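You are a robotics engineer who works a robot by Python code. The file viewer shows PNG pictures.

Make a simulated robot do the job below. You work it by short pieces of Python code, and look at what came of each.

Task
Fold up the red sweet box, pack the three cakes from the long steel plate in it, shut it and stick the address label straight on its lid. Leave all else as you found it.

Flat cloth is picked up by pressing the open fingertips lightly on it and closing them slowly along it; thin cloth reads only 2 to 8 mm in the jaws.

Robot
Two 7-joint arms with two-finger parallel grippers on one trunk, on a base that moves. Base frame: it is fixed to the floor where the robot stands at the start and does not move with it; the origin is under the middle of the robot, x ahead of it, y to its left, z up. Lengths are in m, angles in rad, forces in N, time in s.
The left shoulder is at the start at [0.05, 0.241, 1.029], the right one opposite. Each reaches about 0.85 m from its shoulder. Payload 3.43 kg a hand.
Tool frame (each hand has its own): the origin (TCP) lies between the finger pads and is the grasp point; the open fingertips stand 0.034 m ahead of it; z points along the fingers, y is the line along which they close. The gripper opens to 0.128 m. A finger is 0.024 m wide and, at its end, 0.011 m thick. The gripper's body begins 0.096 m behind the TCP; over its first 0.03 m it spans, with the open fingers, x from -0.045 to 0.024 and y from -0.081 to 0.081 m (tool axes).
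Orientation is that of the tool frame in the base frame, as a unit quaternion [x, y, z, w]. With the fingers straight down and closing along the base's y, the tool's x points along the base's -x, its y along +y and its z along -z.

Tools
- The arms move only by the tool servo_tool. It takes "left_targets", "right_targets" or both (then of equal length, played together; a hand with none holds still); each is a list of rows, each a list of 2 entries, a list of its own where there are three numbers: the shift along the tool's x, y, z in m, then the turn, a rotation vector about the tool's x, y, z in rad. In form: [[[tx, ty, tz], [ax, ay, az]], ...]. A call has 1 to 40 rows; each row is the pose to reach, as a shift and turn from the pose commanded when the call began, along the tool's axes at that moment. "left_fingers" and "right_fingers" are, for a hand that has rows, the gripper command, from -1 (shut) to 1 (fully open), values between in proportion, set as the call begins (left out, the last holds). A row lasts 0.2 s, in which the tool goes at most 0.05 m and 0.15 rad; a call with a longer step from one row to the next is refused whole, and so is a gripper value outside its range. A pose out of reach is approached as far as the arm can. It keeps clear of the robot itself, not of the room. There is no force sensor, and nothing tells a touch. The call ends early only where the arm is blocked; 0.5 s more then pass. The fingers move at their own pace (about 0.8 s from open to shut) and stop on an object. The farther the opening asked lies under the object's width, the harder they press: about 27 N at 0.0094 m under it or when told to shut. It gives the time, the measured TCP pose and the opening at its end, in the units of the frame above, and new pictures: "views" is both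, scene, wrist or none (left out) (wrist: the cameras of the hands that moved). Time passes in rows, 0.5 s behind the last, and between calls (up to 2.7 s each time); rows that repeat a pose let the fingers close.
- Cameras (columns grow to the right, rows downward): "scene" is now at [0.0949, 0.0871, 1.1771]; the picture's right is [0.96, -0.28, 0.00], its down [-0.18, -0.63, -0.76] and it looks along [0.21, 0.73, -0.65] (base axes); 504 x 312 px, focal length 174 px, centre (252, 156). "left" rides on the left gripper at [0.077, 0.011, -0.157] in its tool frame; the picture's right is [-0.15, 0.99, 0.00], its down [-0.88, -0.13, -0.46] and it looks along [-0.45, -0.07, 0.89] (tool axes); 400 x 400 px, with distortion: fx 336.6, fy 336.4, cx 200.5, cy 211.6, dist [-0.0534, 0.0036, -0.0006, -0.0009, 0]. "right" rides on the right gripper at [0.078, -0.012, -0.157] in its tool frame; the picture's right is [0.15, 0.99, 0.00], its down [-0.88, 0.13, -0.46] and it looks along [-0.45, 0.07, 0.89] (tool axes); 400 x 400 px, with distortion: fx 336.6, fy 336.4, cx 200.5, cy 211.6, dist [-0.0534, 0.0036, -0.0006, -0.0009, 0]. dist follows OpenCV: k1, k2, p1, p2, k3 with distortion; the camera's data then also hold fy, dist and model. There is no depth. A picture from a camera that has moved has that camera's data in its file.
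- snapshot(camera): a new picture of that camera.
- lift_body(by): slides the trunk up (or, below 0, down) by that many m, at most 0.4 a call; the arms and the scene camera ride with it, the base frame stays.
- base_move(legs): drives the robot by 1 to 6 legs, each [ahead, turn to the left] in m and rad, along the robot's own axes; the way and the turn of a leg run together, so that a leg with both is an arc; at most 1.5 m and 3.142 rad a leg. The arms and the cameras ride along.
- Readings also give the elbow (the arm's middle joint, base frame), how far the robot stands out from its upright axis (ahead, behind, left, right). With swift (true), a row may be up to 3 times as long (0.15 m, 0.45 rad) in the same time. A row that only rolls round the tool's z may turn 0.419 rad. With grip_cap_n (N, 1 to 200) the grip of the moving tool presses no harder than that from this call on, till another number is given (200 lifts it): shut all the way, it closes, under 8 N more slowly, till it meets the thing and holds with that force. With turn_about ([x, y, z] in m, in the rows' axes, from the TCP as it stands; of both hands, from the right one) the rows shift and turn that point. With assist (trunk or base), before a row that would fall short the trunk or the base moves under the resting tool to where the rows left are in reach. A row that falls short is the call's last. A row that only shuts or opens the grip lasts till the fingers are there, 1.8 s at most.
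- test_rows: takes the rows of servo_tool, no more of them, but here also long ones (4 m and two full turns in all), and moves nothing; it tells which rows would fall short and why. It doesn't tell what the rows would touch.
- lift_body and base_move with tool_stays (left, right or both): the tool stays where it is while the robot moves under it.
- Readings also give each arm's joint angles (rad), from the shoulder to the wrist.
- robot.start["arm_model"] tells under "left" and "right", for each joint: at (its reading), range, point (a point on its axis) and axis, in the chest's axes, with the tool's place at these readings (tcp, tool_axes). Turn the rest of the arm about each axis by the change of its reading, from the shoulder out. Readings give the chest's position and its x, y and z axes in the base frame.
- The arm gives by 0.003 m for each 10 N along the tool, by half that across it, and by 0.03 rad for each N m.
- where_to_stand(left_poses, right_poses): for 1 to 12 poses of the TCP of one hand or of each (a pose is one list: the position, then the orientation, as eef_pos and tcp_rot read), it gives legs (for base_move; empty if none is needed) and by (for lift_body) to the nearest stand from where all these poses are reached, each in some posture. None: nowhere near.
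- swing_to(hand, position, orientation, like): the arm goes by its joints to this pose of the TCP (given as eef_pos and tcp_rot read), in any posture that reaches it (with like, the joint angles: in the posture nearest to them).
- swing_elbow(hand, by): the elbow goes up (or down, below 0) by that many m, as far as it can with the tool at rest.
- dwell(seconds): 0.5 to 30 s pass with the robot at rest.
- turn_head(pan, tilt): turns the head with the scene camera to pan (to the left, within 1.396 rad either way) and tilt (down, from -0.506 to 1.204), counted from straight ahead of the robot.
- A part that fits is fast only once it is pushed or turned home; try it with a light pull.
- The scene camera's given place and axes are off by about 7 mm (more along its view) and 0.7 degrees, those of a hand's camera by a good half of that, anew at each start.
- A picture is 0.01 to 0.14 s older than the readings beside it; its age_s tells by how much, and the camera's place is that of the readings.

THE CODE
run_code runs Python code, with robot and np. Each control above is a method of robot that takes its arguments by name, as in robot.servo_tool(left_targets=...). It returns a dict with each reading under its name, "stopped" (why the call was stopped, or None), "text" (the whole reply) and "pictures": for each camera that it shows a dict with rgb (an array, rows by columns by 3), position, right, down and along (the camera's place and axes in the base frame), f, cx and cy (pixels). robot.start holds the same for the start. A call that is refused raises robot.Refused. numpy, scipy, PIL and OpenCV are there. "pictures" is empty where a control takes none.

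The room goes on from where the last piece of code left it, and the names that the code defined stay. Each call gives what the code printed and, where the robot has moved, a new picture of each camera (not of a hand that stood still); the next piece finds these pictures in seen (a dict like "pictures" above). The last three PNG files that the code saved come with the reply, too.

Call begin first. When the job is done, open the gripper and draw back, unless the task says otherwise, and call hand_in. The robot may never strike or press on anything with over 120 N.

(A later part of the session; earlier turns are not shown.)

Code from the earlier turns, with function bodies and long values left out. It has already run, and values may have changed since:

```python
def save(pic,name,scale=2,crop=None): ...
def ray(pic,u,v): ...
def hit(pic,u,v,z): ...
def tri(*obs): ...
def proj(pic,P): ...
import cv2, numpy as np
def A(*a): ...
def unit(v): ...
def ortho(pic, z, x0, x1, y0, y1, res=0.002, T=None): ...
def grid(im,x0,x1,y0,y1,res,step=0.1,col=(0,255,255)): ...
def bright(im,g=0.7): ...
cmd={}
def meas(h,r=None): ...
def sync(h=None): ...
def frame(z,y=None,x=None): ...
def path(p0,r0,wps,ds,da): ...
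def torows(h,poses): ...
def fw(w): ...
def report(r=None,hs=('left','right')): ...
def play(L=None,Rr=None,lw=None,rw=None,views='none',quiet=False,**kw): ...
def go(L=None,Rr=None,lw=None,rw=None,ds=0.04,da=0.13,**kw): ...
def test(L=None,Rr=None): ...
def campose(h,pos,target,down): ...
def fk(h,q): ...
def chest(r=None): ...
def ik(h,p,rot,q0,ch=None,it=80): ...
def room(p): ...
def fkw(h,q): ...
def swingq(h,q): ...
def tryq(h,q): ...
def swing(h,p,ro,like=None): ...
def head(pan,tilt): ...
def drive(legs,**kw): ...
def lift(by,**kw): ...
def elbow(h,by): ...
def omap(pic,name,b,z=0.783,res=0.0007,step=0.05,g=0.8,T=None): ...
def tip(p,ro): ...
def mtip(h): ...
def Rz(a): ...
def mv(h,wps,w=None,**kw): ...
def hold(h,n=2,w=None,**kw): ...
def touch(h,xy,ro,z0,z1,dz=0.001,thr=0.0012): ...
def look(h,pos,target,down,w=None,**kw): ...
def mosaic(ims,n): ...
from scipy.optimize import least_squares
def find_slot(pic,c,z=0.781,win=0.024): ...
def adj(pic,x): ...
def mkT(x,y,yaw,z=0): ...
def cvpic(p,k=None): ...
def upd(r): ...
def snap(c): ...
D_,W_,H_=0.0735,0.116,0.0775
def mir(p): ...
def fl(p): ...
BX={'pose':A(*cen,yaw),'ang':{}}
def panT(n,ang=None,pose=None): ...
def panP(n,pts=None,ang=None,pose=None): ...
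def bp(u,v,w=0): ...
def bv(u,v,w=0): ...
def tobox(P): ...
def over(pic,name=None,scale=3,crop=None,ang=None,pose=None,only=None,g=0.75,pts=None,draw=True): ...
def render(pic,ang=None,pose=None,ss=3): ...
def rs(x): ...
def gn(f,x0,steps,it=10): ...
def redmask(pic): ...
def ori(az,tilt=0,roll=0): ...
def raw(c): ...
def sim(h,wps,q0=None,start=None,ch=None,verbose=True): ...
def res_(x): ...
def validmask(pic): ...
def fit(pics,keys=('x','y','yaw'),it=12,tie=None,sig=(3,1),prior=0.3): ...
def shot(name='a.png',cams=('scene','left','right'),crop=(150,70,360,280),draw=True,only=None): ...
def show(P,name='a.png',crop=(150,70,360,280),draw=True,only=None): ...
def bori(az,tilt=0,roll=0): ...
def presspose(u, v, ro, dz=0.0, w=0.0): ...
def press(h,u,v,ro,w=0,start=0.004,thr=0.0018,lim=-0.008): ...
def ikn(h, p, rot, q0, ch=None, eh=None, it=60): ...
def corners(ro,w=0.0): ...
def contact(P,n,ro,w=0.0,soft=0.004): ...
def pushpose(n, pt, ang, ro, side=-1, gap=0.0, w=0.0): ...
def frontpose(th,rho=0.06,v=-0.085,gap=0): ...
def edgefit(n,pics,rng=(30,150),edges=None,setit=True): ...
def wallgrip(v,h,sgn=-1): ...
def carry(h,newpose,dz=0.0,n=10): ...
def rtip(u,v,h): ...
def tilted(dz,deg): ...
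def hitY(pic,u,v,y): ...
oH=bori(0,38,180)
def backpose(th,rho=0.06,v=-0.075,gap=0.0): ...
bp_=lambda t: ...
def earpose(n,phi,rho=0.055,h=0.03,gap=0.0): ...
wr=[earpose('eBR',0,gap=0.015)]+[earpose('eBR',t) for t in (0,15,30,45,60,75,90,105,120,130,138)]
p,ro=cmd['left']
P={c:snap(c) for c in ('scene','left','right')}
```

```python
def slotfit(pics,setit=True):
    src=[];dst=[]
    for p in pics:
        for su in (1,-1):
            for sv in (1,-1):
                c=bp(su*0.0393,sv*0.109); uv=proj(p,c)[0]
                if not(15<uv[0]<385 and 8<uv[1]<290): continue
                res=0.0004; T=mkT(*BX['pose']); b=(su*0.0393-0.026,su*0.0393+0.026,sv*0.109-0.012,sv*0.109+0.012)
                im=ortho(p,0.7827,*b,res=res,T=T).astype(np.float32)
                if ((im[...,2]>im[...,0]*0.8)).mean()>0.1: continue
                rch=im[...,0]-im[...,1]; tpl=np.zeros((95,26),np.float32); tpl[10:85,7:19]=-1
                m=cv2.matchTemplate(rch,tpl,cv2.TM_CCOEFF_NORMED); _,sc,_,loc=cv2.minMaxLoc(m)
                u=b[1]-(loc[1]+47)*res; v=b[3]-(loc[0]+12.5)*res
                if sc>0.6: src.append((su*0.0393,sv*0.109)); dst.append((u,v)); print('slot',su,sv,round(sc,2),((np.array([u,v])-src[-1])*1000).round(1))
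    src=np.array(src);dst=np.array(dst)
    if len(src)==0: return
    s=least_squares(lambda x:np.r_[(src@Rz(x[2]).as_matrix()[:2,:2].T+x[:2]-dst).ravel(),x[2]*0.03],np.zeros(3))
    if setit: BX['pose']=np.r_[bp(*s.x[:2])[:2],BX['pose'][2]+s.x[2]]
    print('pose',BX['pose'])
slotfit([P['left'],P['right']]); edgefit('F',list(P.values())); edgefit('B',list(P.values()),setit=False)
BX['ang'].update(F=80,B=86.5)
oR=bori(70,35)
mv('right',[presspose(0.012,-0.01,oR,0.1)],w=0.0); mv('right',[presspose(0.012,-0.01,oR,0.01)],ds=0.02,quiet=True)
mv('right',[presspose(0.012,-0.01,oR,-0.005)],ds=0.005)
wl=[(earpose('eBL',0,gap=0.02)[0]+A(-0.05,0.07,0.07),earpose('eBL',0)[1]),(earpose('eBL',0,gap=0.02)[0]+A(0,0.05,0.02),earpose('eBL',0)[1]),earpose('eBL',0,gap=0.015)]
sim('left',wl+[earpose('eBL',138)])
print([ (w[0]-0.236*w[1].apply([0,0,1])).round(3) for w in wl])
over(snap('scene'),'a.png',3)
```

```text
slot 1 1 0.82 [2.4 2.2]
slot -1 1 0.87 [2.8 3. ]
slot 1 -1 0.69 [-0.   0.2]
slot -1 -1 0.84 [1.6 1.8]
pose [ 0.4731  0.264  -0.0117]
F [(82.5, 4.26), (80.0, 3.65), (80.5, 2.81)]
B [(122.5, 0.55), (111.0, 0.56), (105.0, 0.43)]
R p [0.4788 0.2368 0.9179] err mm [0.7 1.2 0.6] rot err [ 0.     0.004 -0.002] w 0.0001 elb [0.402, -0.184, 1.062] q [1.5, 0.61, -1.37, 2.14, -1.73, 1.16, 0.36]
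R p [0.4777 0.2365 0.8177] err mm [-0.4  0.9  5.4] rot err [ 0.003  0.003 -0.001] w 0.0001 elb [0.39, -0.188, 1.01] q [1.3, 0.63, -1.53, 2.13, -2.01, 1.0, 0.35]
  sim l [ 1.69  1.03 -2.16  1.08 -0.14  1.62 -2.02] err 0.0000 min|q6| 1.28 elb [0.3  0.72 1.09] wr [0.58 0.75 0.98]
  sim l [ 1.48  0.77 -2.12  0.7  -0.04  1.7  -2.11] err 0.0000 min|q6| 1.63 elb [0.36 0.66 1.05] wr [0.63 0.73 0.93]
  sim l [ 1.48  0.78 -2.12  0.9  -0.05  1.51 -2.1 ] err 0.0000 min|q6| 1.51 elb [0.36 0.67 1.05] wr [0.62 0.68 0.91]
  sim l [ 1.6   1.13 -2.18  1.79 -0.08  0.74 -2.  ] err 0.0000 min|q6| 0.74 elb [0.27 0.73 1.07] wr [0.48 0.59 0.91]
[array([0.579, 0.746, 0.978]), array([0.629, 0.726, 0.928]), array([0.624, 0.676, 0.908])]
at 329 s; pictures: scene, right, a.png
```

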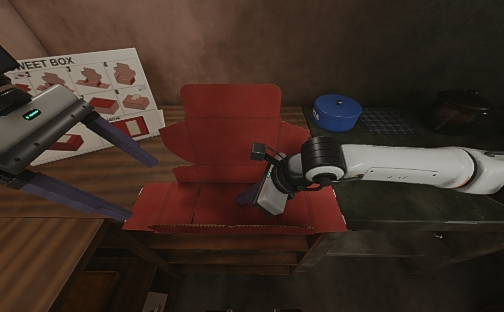

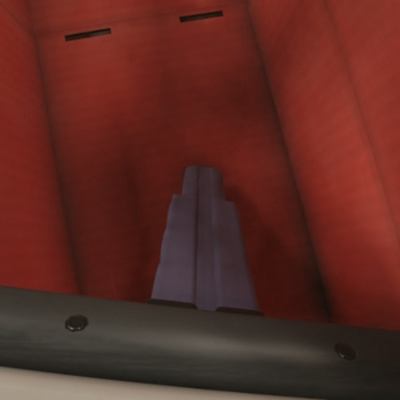

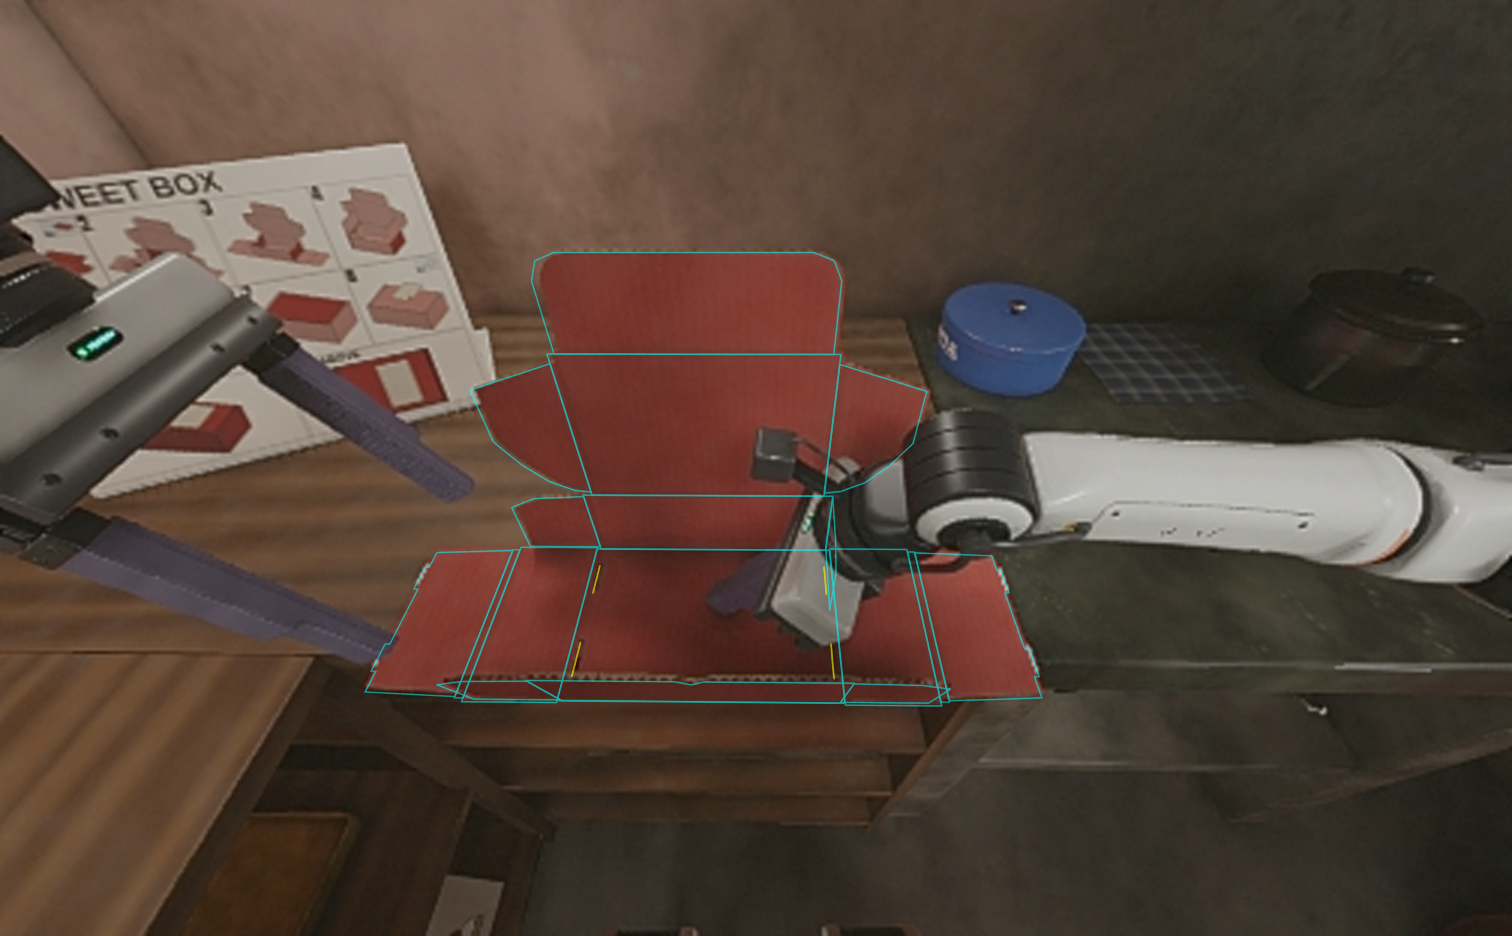

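```python
def earpose(n,phi,rho=0.055,h=0.03,gap=0.0):
    su=1 if n[1]=='B' else -1; sv=1 if n[2]=='L' else -1
    daz=np.interp(phi,[0,60,130],[4,4,-5])*su
    ro=bori(-sv*(90+daz),68)
    return pushpose(n,(su*(D_+h),sv*(0.112+rho)),{n:phi},ro,gap=gap)
e0=earpose('eBL',0,gap=0.018)
wl=[(e0[0]+A(-0.07,0.05,0.06),e0[1]),(e0[0]+A(-0.03,0.045,0.02),e0[1]),(e0[0]+A(0,0.03,0.005),e0[1]),e0]
mv('left',wl,w=0.0,ds=0.025)
P=shot('a.png',cams=('scene','left'),crop=(60,70,320,280))
mv('left',[earpose('eBL',t) for t in (0,15,30,45,60,75,90,105,120,130,138)],ds=0.008)
mv('left',[earpose('eBL',t) for t in (120,100,80)]+[earpose('eBL',75,gap=0.03)],ds=0.01)
BX['ang']['eBL']=92
P=shot('b.png',cams=('scene','left'),crop=(130,70,390,280))
```

```text
L p [0.5815 0.4621 0.8219] err mm [-1.2  0.6  1.2] rot err [-0.002 -0.005  0.002] w 0.0047 elb [0.334, 0.694, 1.052] q [1.51, 0.9, -2.08, 1.08, -0.08, 1.36, -2.04]
L p [0.4983 0.3725 0.8213] err mm [-0.6  2.4  0.6] rot err [ 0.003 -0.003 -0.006] w 0.0 elb [0.269, 0.739, 1.062] q [1.54, 1.16, -2.09, 1.8, -0.17, 0.75, -1.93]
L p [0.5111 0.4587 0.8193] err mm [-1.1  1.8  0.6] rot err [-0.001 -0.008  0.   ] w 0.0 elb [0.269, 0.733, 1.061] q [1.54, 1.16, -2.09, 1.48, -0.18, 1.17, -2.02]
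at 340 s; pictures: scene, left, a.png, b.png
```

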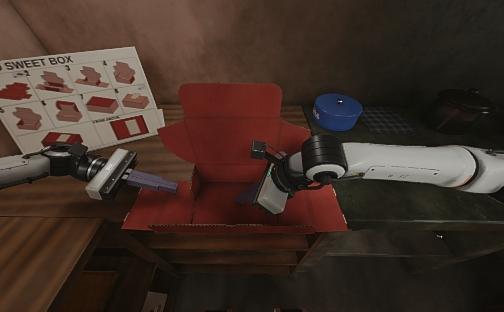

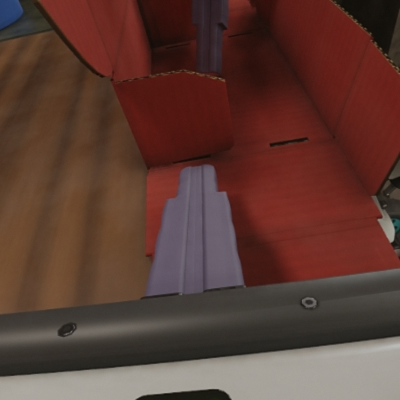

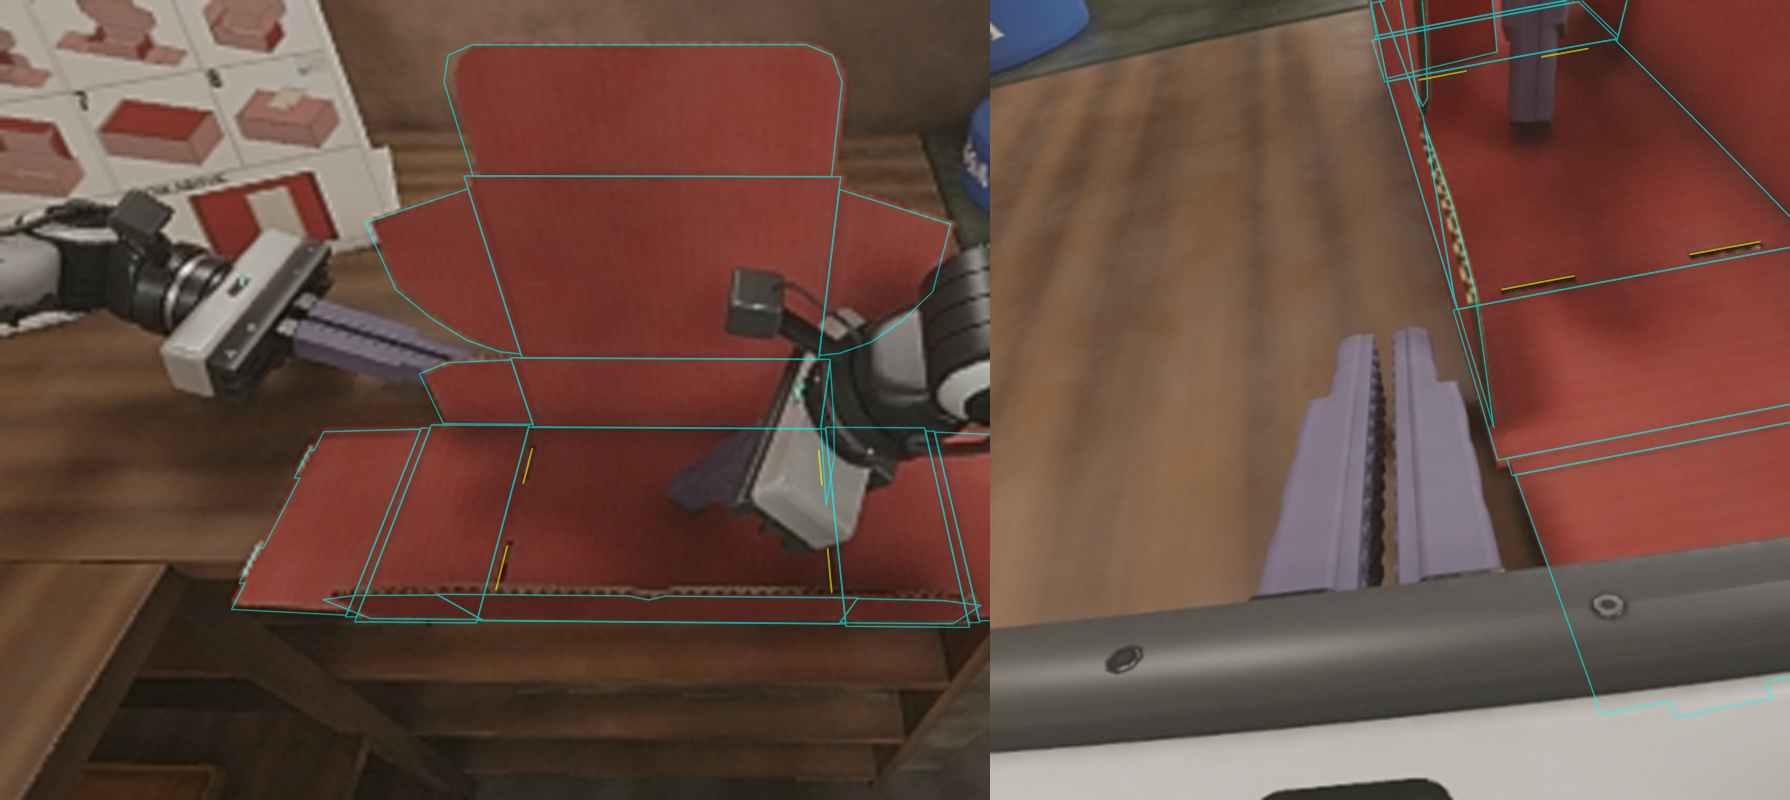

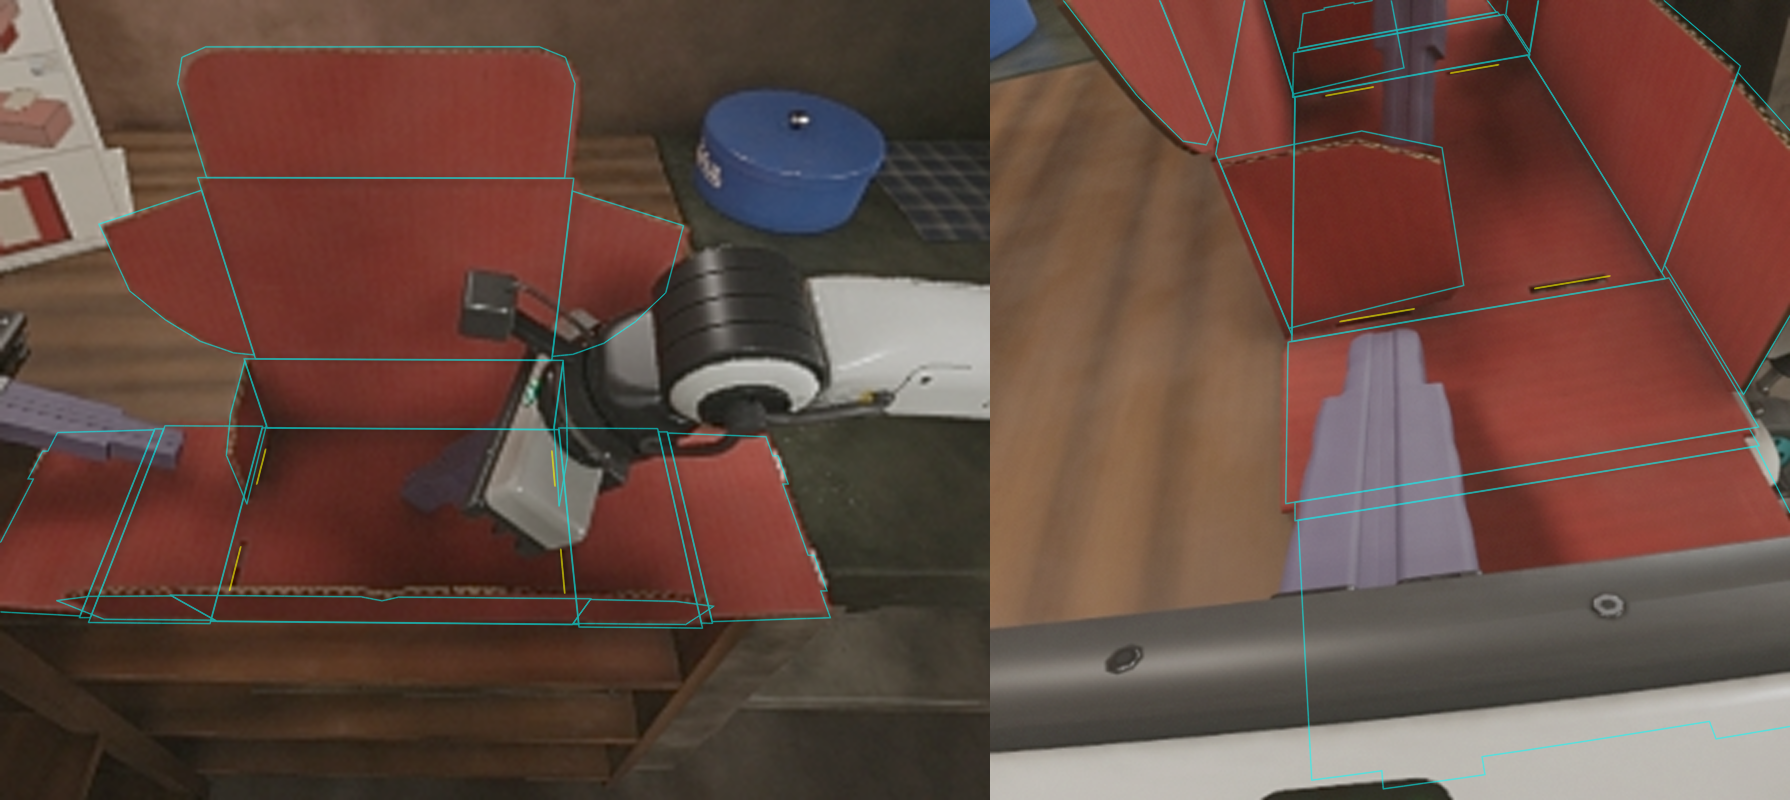

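```python
mv('left',[earpose('eBL',t) for t in (85,105,120,135,144)],ds=0.01)
mv('left',[earpose('eBL',t) for t in (120,100,80)]+[earpose('eBL',75,gap=0.03)],ds=0.012,quiet=True)
Pa=snap('left')
p,ro=cmd['left']; mv('left',(p+A(0,0.02,0.10),ro),quiet=True)
mv('right',[presspose(0.012,-0.01,oR,0.012)],quiet=True)
drive([[-0.11,0]],tool_stays='both'); report()
mv('right',[presspose(0.014,-0.01,oR,-0.007)],ds=0.005)
oL=bori(-45,50)
def frontpose(th,rho=0.064,v=0.025,gap=0): return pushpose('F',(-D_-rho,v),{'F':th},oL,gap=gap)
f0=frontpose(75,gap=0.02)
wl=[(f0[0]+A(0.0,0.06,0.08),oL),f0]
sim('left',wl+[frontpose(135)])
Pb=snap('scene'); show({'scene':Pb,'left':Pa},'a.png',crop=(130,70,390,280))
```

```text
L p [0.5042 0.3686 0.8226] err mm [1.1 2.8 1.5] rot err [-0.003 -0.005 -0.002] w 0.0 elb [0.272, 0.734, 1.062] q [1.56, 1.14, -2.09, 1.79, -0.15, 0.75, -1.93]
base [-0.026   0.2133  0.009 ] None
L p [0.5129 0.4798 0.9192] err mm [0.7 2.9 0.5] rot err [ 0.003 -0.003  0.002] w 0.0 elb [0.235, 0.682, 1.084] q [1.59, 0.87, -1.94, 0.94, -0.15, 1.49, -1.84]
R p [0.4791 0.2382 0.8316] err mm [0.9 2.5 2.3] rot err [ 0.002  0.005 -0.   ] w 0.0001 elb [0.301, -0.157, 1.021] q [1.33, 0.52, -1.46, 1.7, -1.75, 0.98, -0.04]
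R p [0.4829 0.2376 0.8173] err mm [2.8 2.  7. ] rot err [0.003 0.002 0.001] w 0.0001 elb [0.296, -0.16, 1.018] q [1.31, 0.51, -1.47, 1.68, -1.77, 0.95, -0.05]
  sim l [ 2.49  1.35 -2.55  2.49 -1.74  0.56  0.34] err 0.0350 min|q6| 0.54 elb [0.08 0.76 1.14] wr [0.25 0.51 1.09]
  sim l [ 1.87  0.99 -2.34  2.49 -2.84  0.61  1.34] err 0.0366 min|q6| 0.42 elb [0.2  0.71 1.13] wr [0.23 0.44 1.  ]
  sim l [ 1.95  0.85 -2.33  2.3  -2.72  0.51  1.36] err 0.0115 min|q6| 0.51 elb [0.22 0.68 1.16] wr [0.3  0.43 1.01]
at 350 s; pictures: scene, right, left, a.png
```

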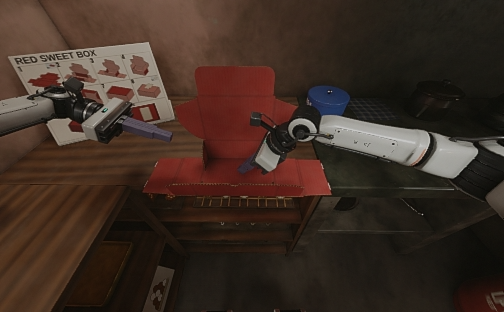

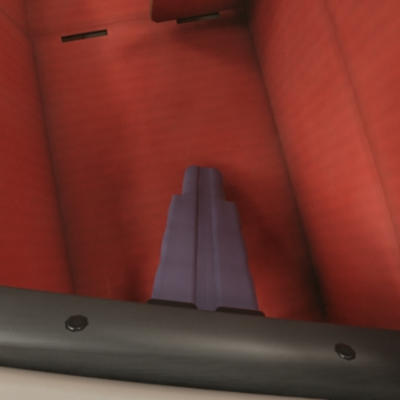

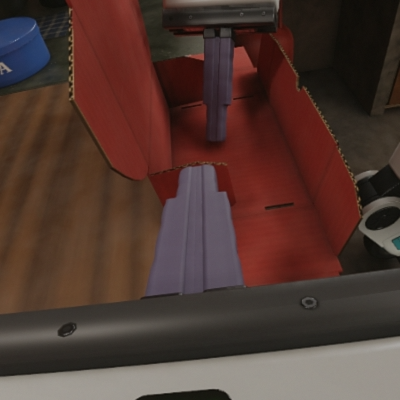

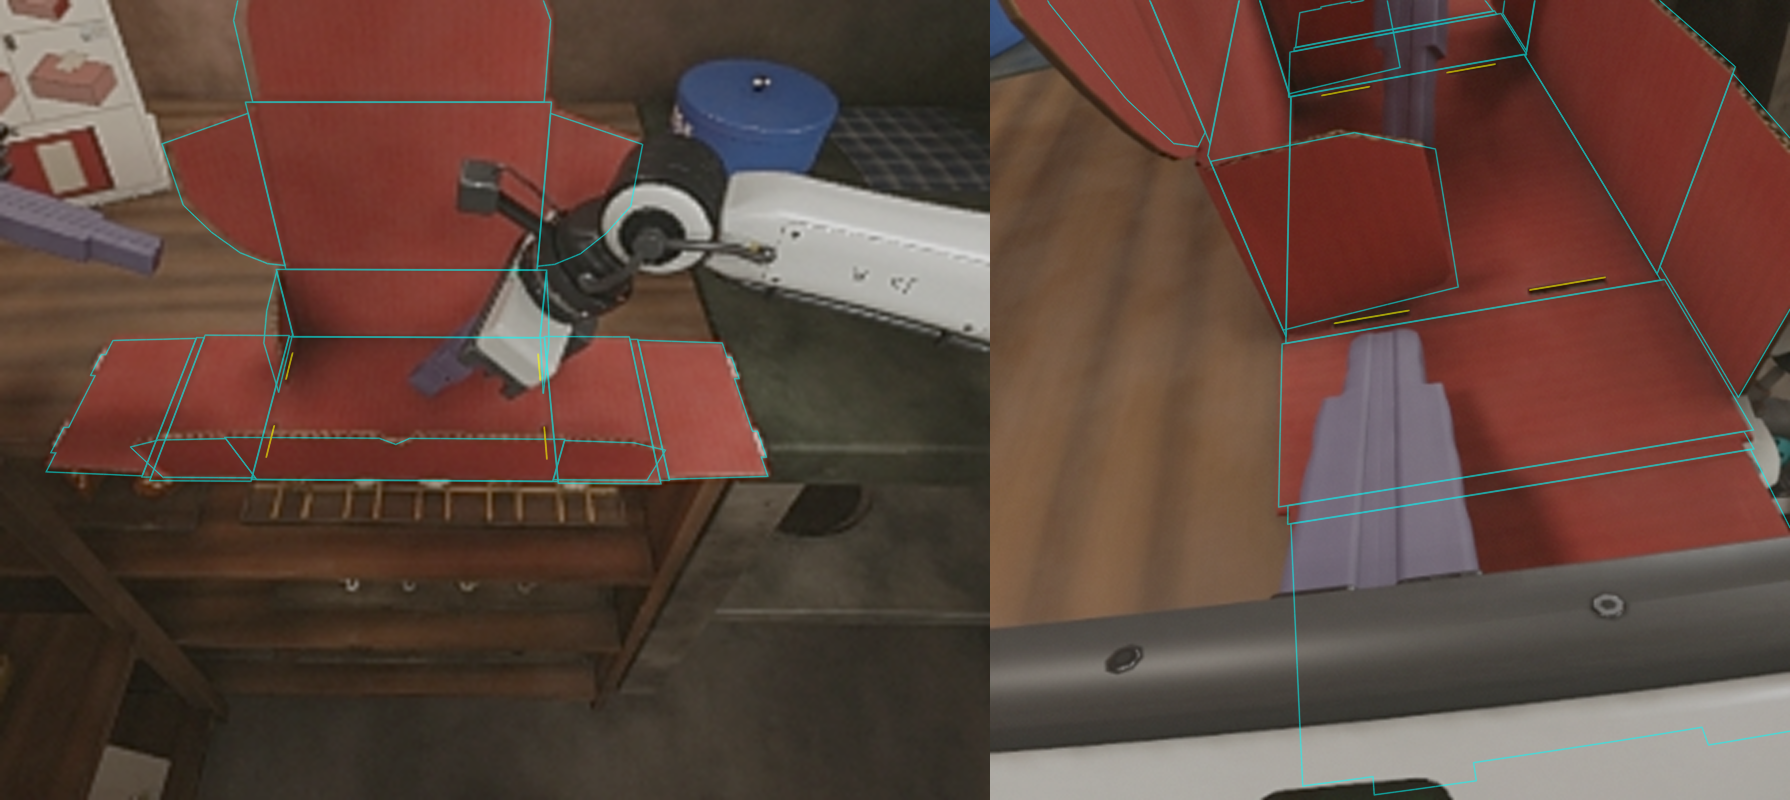

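```python
oL=bori(-68,45)
def frontpose(th,rho=0.064,v=0.035,gap=0): return pushpose('F',(-D_-rho,v),{'F':th},oL,gap=gap)
f0=frontpose(78,gap=0.022)
wl=[(f0[0]+A(0.02,0.08,0.08),oL),(f0[0]+A(0.0,0.0,0.05),oL),f0]
sim('left',wl+[frontpose(135)])
mv('left',wl,ds=0.03)
mv('left',[frontpose(t) for t in (85,100,112,124,131,135)],ds=0.008)
BX['ang']['F']=132
Pa={c:snap(c) for c in ('left','right')}; show(Pa,'a.png')
mv('left',[frontpose(t) for t in (120,100,85)]+[f0,wl[1],wl[0]],ds=0.012)
P={c:snap(c) for c in ('scene','left')}; slotfit([P['left']]); edgefit('F',list(P.values()),rng=(65,100)); show(P,'b.png',crop=(130,50,390,260))
```

```text
sim l [ 2.23  1.41 -2.22  2.25 -1.09  0.82 -0.58] err 0.0001 min|q6| 0.81 elb [0.08 0.76 1.12] wr [0.3  0.56 1.1 ]
  sim l [ 2.17  1.15 -2.3   2.39 -1.43  0.51 -0.13] err 0.0000 min|q6| 0.51 elb [0.14 0.73 1.16] wr [0.28 0.48 1.07]
  sim l [ 2.05  1.1  -2.38  2.36 -1.65  0.38 -0.04] err 0.0000 min|q6| 0.38 elb [0.16 0.73 1.15] wr [0.28 0.48 1.02]
  sim l [ 1.92  0.93 -2.21  2.05 -1.24  0.4  -0.39] err 0.0000 min|q6| 0.36 elb [0.21 0.7  1.14] wr [0.37 0.47 1.03]
L p [0.3449 0.3287 0.8565] err mm [ 2.   3.1 -0.1] rot err [-0.001 -0.001  0.001] w 0.0 elb [0.149, 0.738, 1.11] q [1.86, 1.18, -2.14, 2.36, -1.65, 0.5, -0.09]
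L p [0.4298 0.3159 0.8605] err mm [1.4 2.7 1.4] rot err [ 0.007 -0.     0.   ] w 0.0 elb [0.203, 0.704, 1.115] q [1.78, 0.98, -2.02, 2.05, -1.36, 0.52, -0.33]
L p [0.3652 0.408  0.9365] err mm [ 2.3  2.4 -0.1] rot err [ 0.003 -0.006  0.001] w 0.0 elb [0.078, 0.763, 1.104] q [2.0, 1.44, -1.96, 2.24, -1.12, 0.86, -0.56]
slot 1 1 0.77 [3.6 0.2]
pose [ 0.4767  0.2642 -0.0117]
F [(90.5, 4.2), (87.5, 6.0)]
at 361 s; pictures: scene, left, a.png, b.png
```

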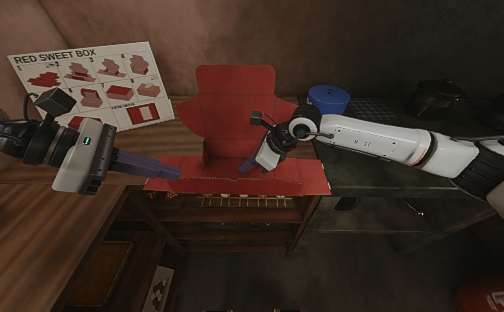

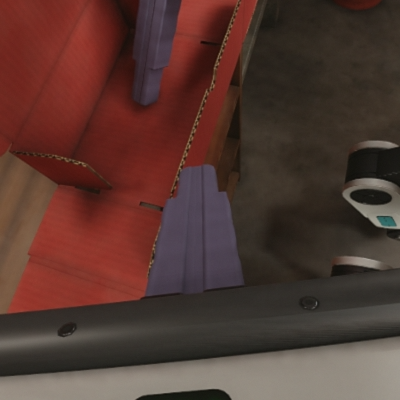

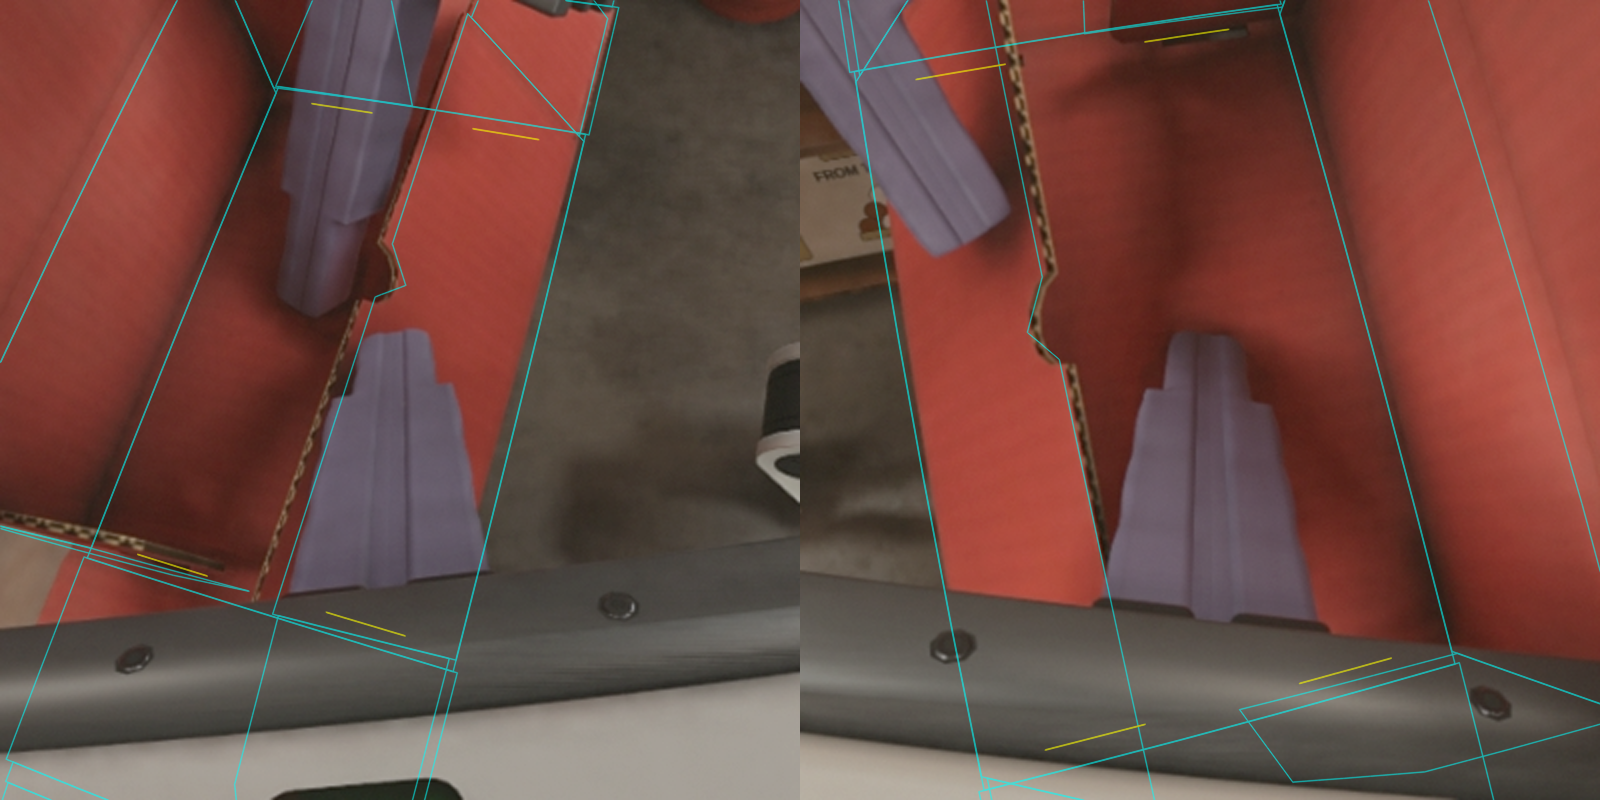

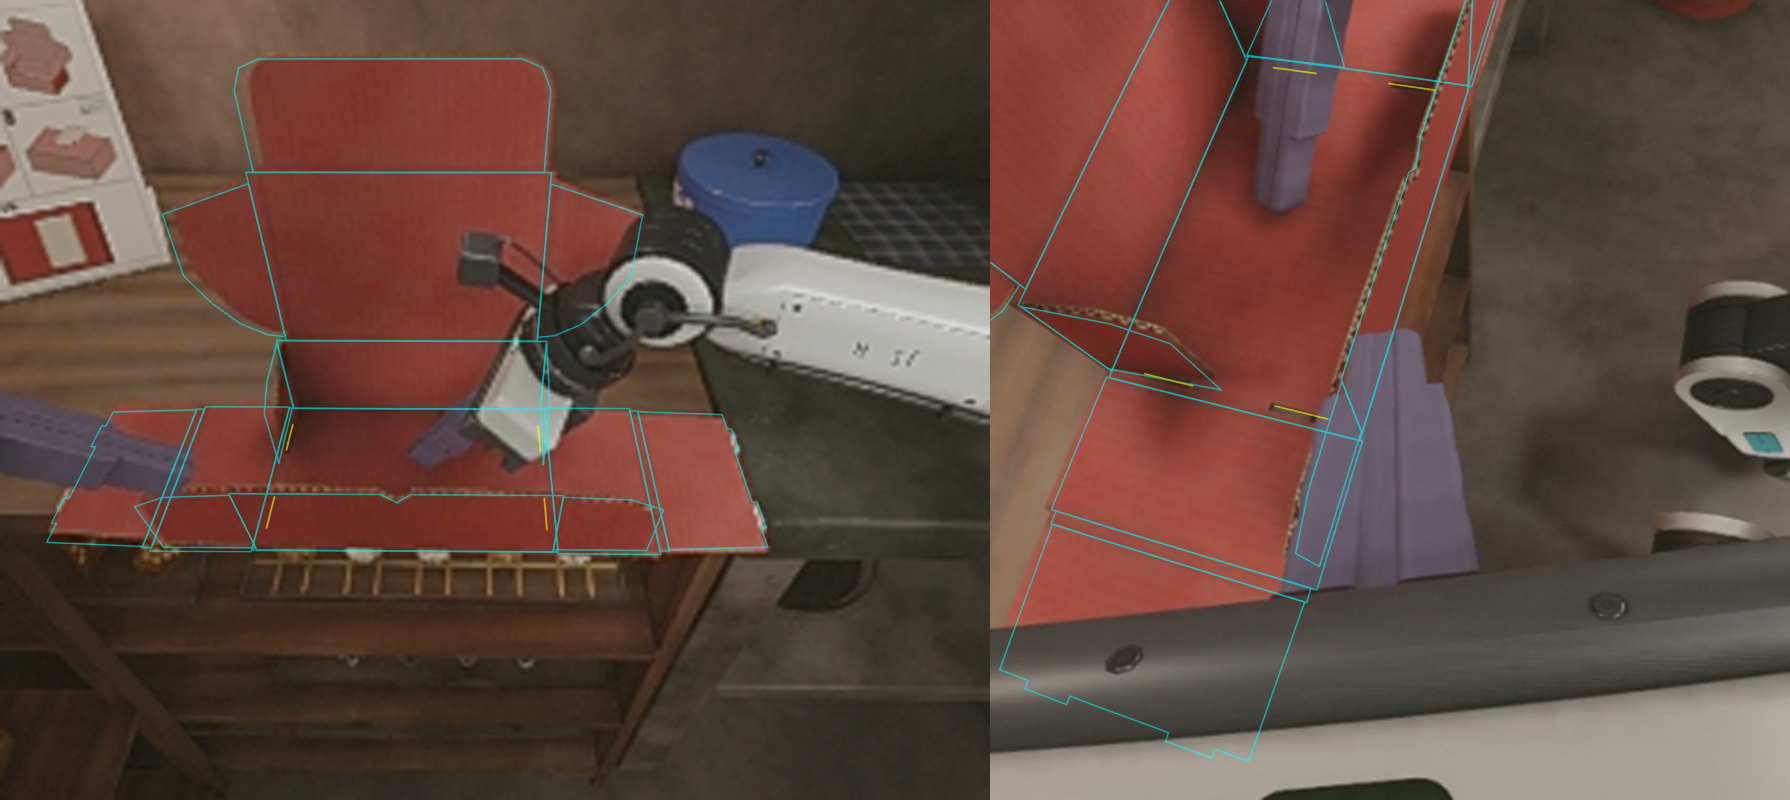

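```python
BX['pose']=A(0.4772,0.2642,-0.022); BX['ang'].update(F=87,B=83)
e0=earpose('eFL',0,gap=0.018)
wl=[(e0[0]+A(-0.0,0.0,0.09),e0[1]),e0]
sim('left',wl+[earpose('eFL',140)])
mv('left',wl,ds=0.025)
mv('left',[earpose('eFL',t) for t in (0,15,30,45,60,75,90,105,120,132,142)],ds=0.008)
BX['ang']['eFL']=138
Pa={c:snap(c) for c in ('left','right')}; show(Pa,'a.png')
mv('left',[earpose('eFL',t) for t in (120,100,80)]+[earpose('eFL',75,gap=0.03)],ds=0.01,quiet=True)
mv('left',tip(bp(0,0.17,0.12),bori(-90,25)),w=0.06); hold('left',1,quiet=True)
BX['ang']['eFL']=92
P=shot('b.png',cams=('scene','left'),crop=(130,50,390,260))
```

```text
sim l [ 1.73  1.41 -2.03  1.76 -0.32  1.11 -1.72] err 0.0000 min|q6| 0.85 elb [0.09 0.76 1.09] wr [0.36 0.68 1.  ]
  sim l [ 1.52  1.3  -2.09  1.63 -0.2   1.05 -2.02] err 0.0000 min|q6| 1.05 elb [0.12 0.75 1.07] wr [0.36 0.68 0.91]
  sim l [ 1.48  0.86 -2.03  1.32 -0.12  1.1  -1.98] err 0.0000 min|q6| 1.04 elb [0.23 0.68 1.06] wr [0.48 0.59 0.91]
L p [0.3757 0.4682 0.8204] err mm [ 1.1  3.  -0.8] rot err [-0.002 -0.006  0.002] w 0.0 elb [0.119, 0.746, 1.074] q [1.46, 1.29, -2.04, 1.6, -0.2, 1.06, -2.04]
L p [0.4545 0.3727 0.8214] err mm [2.  4.4 0.9] rot err [ 0.002 -0.008  0.007] w 0.0 elb [0.231, 0.684, 1.055] q [1.45, 0.87, -1.98, 1.32, -0.15, 1.1, -1.97]
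L p [0.4822 0.4511 0.9331] err mm [0.9 2.6 0.5] rot err [ 0.008 -0.004  0.003] w 0.0595 elb [0.215, 0.676, 1.193] q [2.12, 0.83, -2.22, 1.49, -0.78, 1.21, -1.2]
at 373 s; pictures: scene, left, a.png, b.png
```

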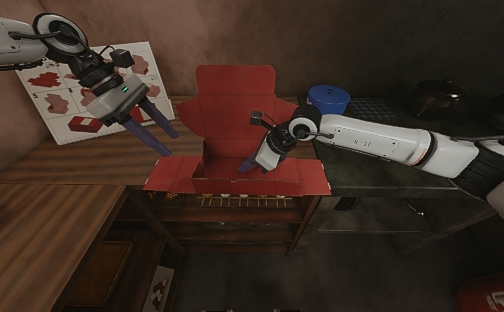

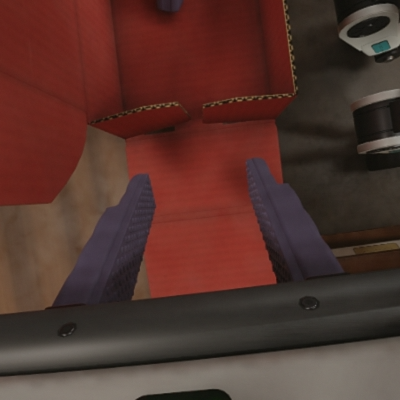

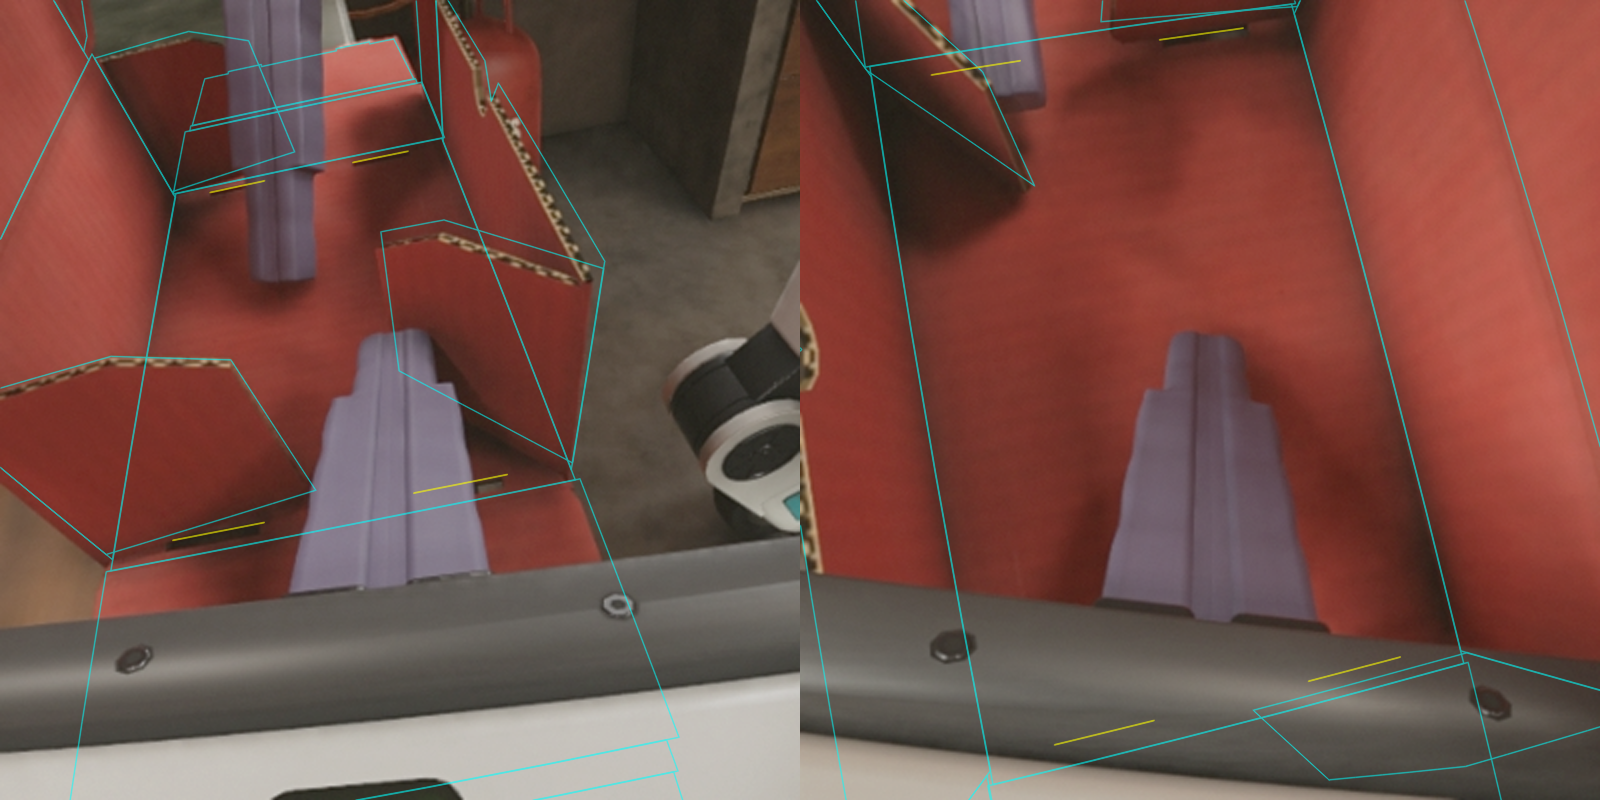

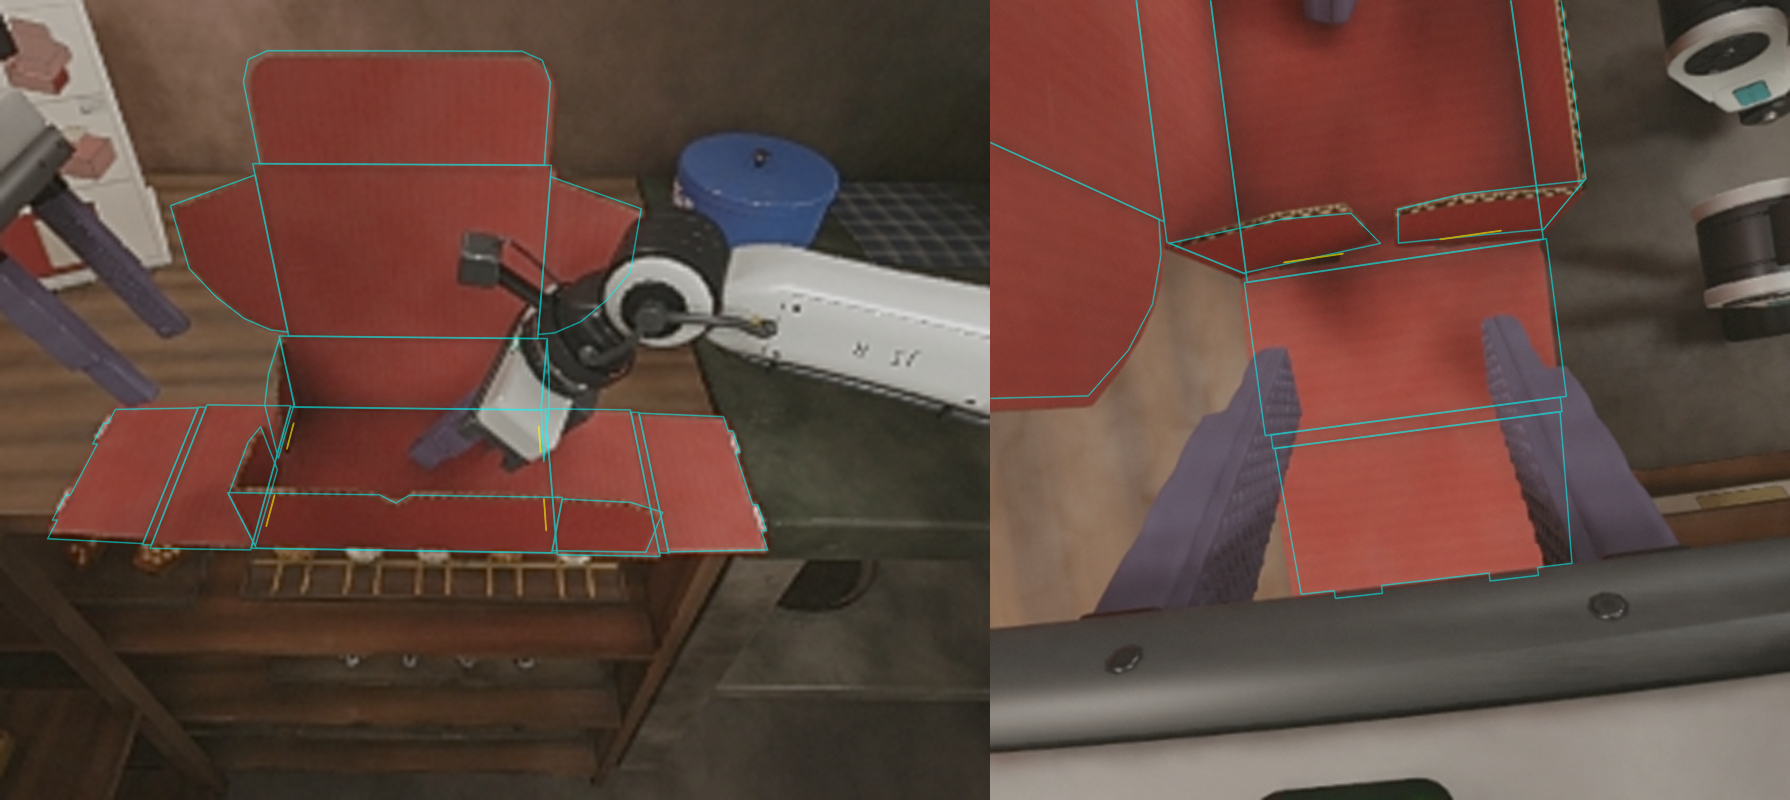

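```python
BX['pose']=A(0.4785,0.2652,-0.026); BX['ang'].update(F=88,B=83,eFL=92,eBL=96)
mv('right',[presspose(0.012,-0.01,oR,0.02),presspose(0.0,-0.03,oR,0.11),tip(bp(-0.04,-0.17,0.13),bori(80,55))],ds=0.025,quiet=True)
oH=bori(-80,25)
mv('left',[presspose(-0.005,0.02,oH,0.12)],w=0.0); hold('left',2,quiet=True)
Pr=snap('right'); slotfit([Pr,snap('left')],setit=False)
mv('left',[presspose(-0.005,0.02,oH,0.01)],ds=0.02,quiet=True); mv('left',[presspose(-0.005,0.02,oH,-0.006)],ds=0.005)
e0=earpose('eFR',0,gap=0.018)
wr=[(e0[0]+A(-0.0,0.0,0.09),e0[1]),e0]
sim('right',wr+[earpose('eFR',140)])
mv('right',wr,ds=0.025)
P=shot('a.png',cams=('scene','right'),crop=(130,50,390,260))
```

```text
L p [0.4732 0.3042 0.9362] err mm [ 1.3  4.7 -2.3] rot err [ 0.004 -0.007  0.001] w 0.0248 elb [0.255, 0.609, 1.229] q [2.16, 0.56, -2.19, 1.65, -0.81, 0.93, -0.69]
slot 1 -1 0.77 [-2.  -1.8]
slot 1 -1 0.77 [-0.  -0.6]
slot -1 -1 0.84 [-2.   0.2]
pose [ 0.4785  0.2652 -0.026 ]
L p [0.4748 0.3018 0.8186] err mm [2.9 2.3 6.1] rot err [ 0.003 -0.009  0.004] w 0.0 elb [0.286, 0.604, 1.167] q [1.92, 0.54, -2.23, 1.66, -0.98, 0.72, -0.68]
  sim r [ 0.85  1.34 -1.05  2.05 -0.67  0.81 -1.32] err 0.0000 min|q6| 0.81 elb [ 0.1  -0.32  1.03] wr [ 0.35 -0.15  1.  ]
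  sim r [ 0.69  1.24 -1.12  1.92 -0.66  0.76 -1.57] err 0.0000 min|q6| 0.76 elb [ 0.11 -0.31  1.  ] wr [ 0.35 -0.15  0.91]
  sim r [ 0.94  0.78 -1.2   1.51 -0.82  0.96 -1.44] err 0.0000 min|q6| 0.78 elb [ 0.22 -0.23  0.95] wr [ 0.46 -0.06  0.91]
R p [0.3693 0.0735 0.8236] err mm [2.3 4.  1.6] rot err [ 0.001  0.004 -0.001] w 0.0001 elb [0.111, -0.312, 0.995] q [0.67, 1.23, -1.09, 1.92, -0.69, 0.77, -1.53]
at 385 s; pictures: scene, right, left, a.png
```

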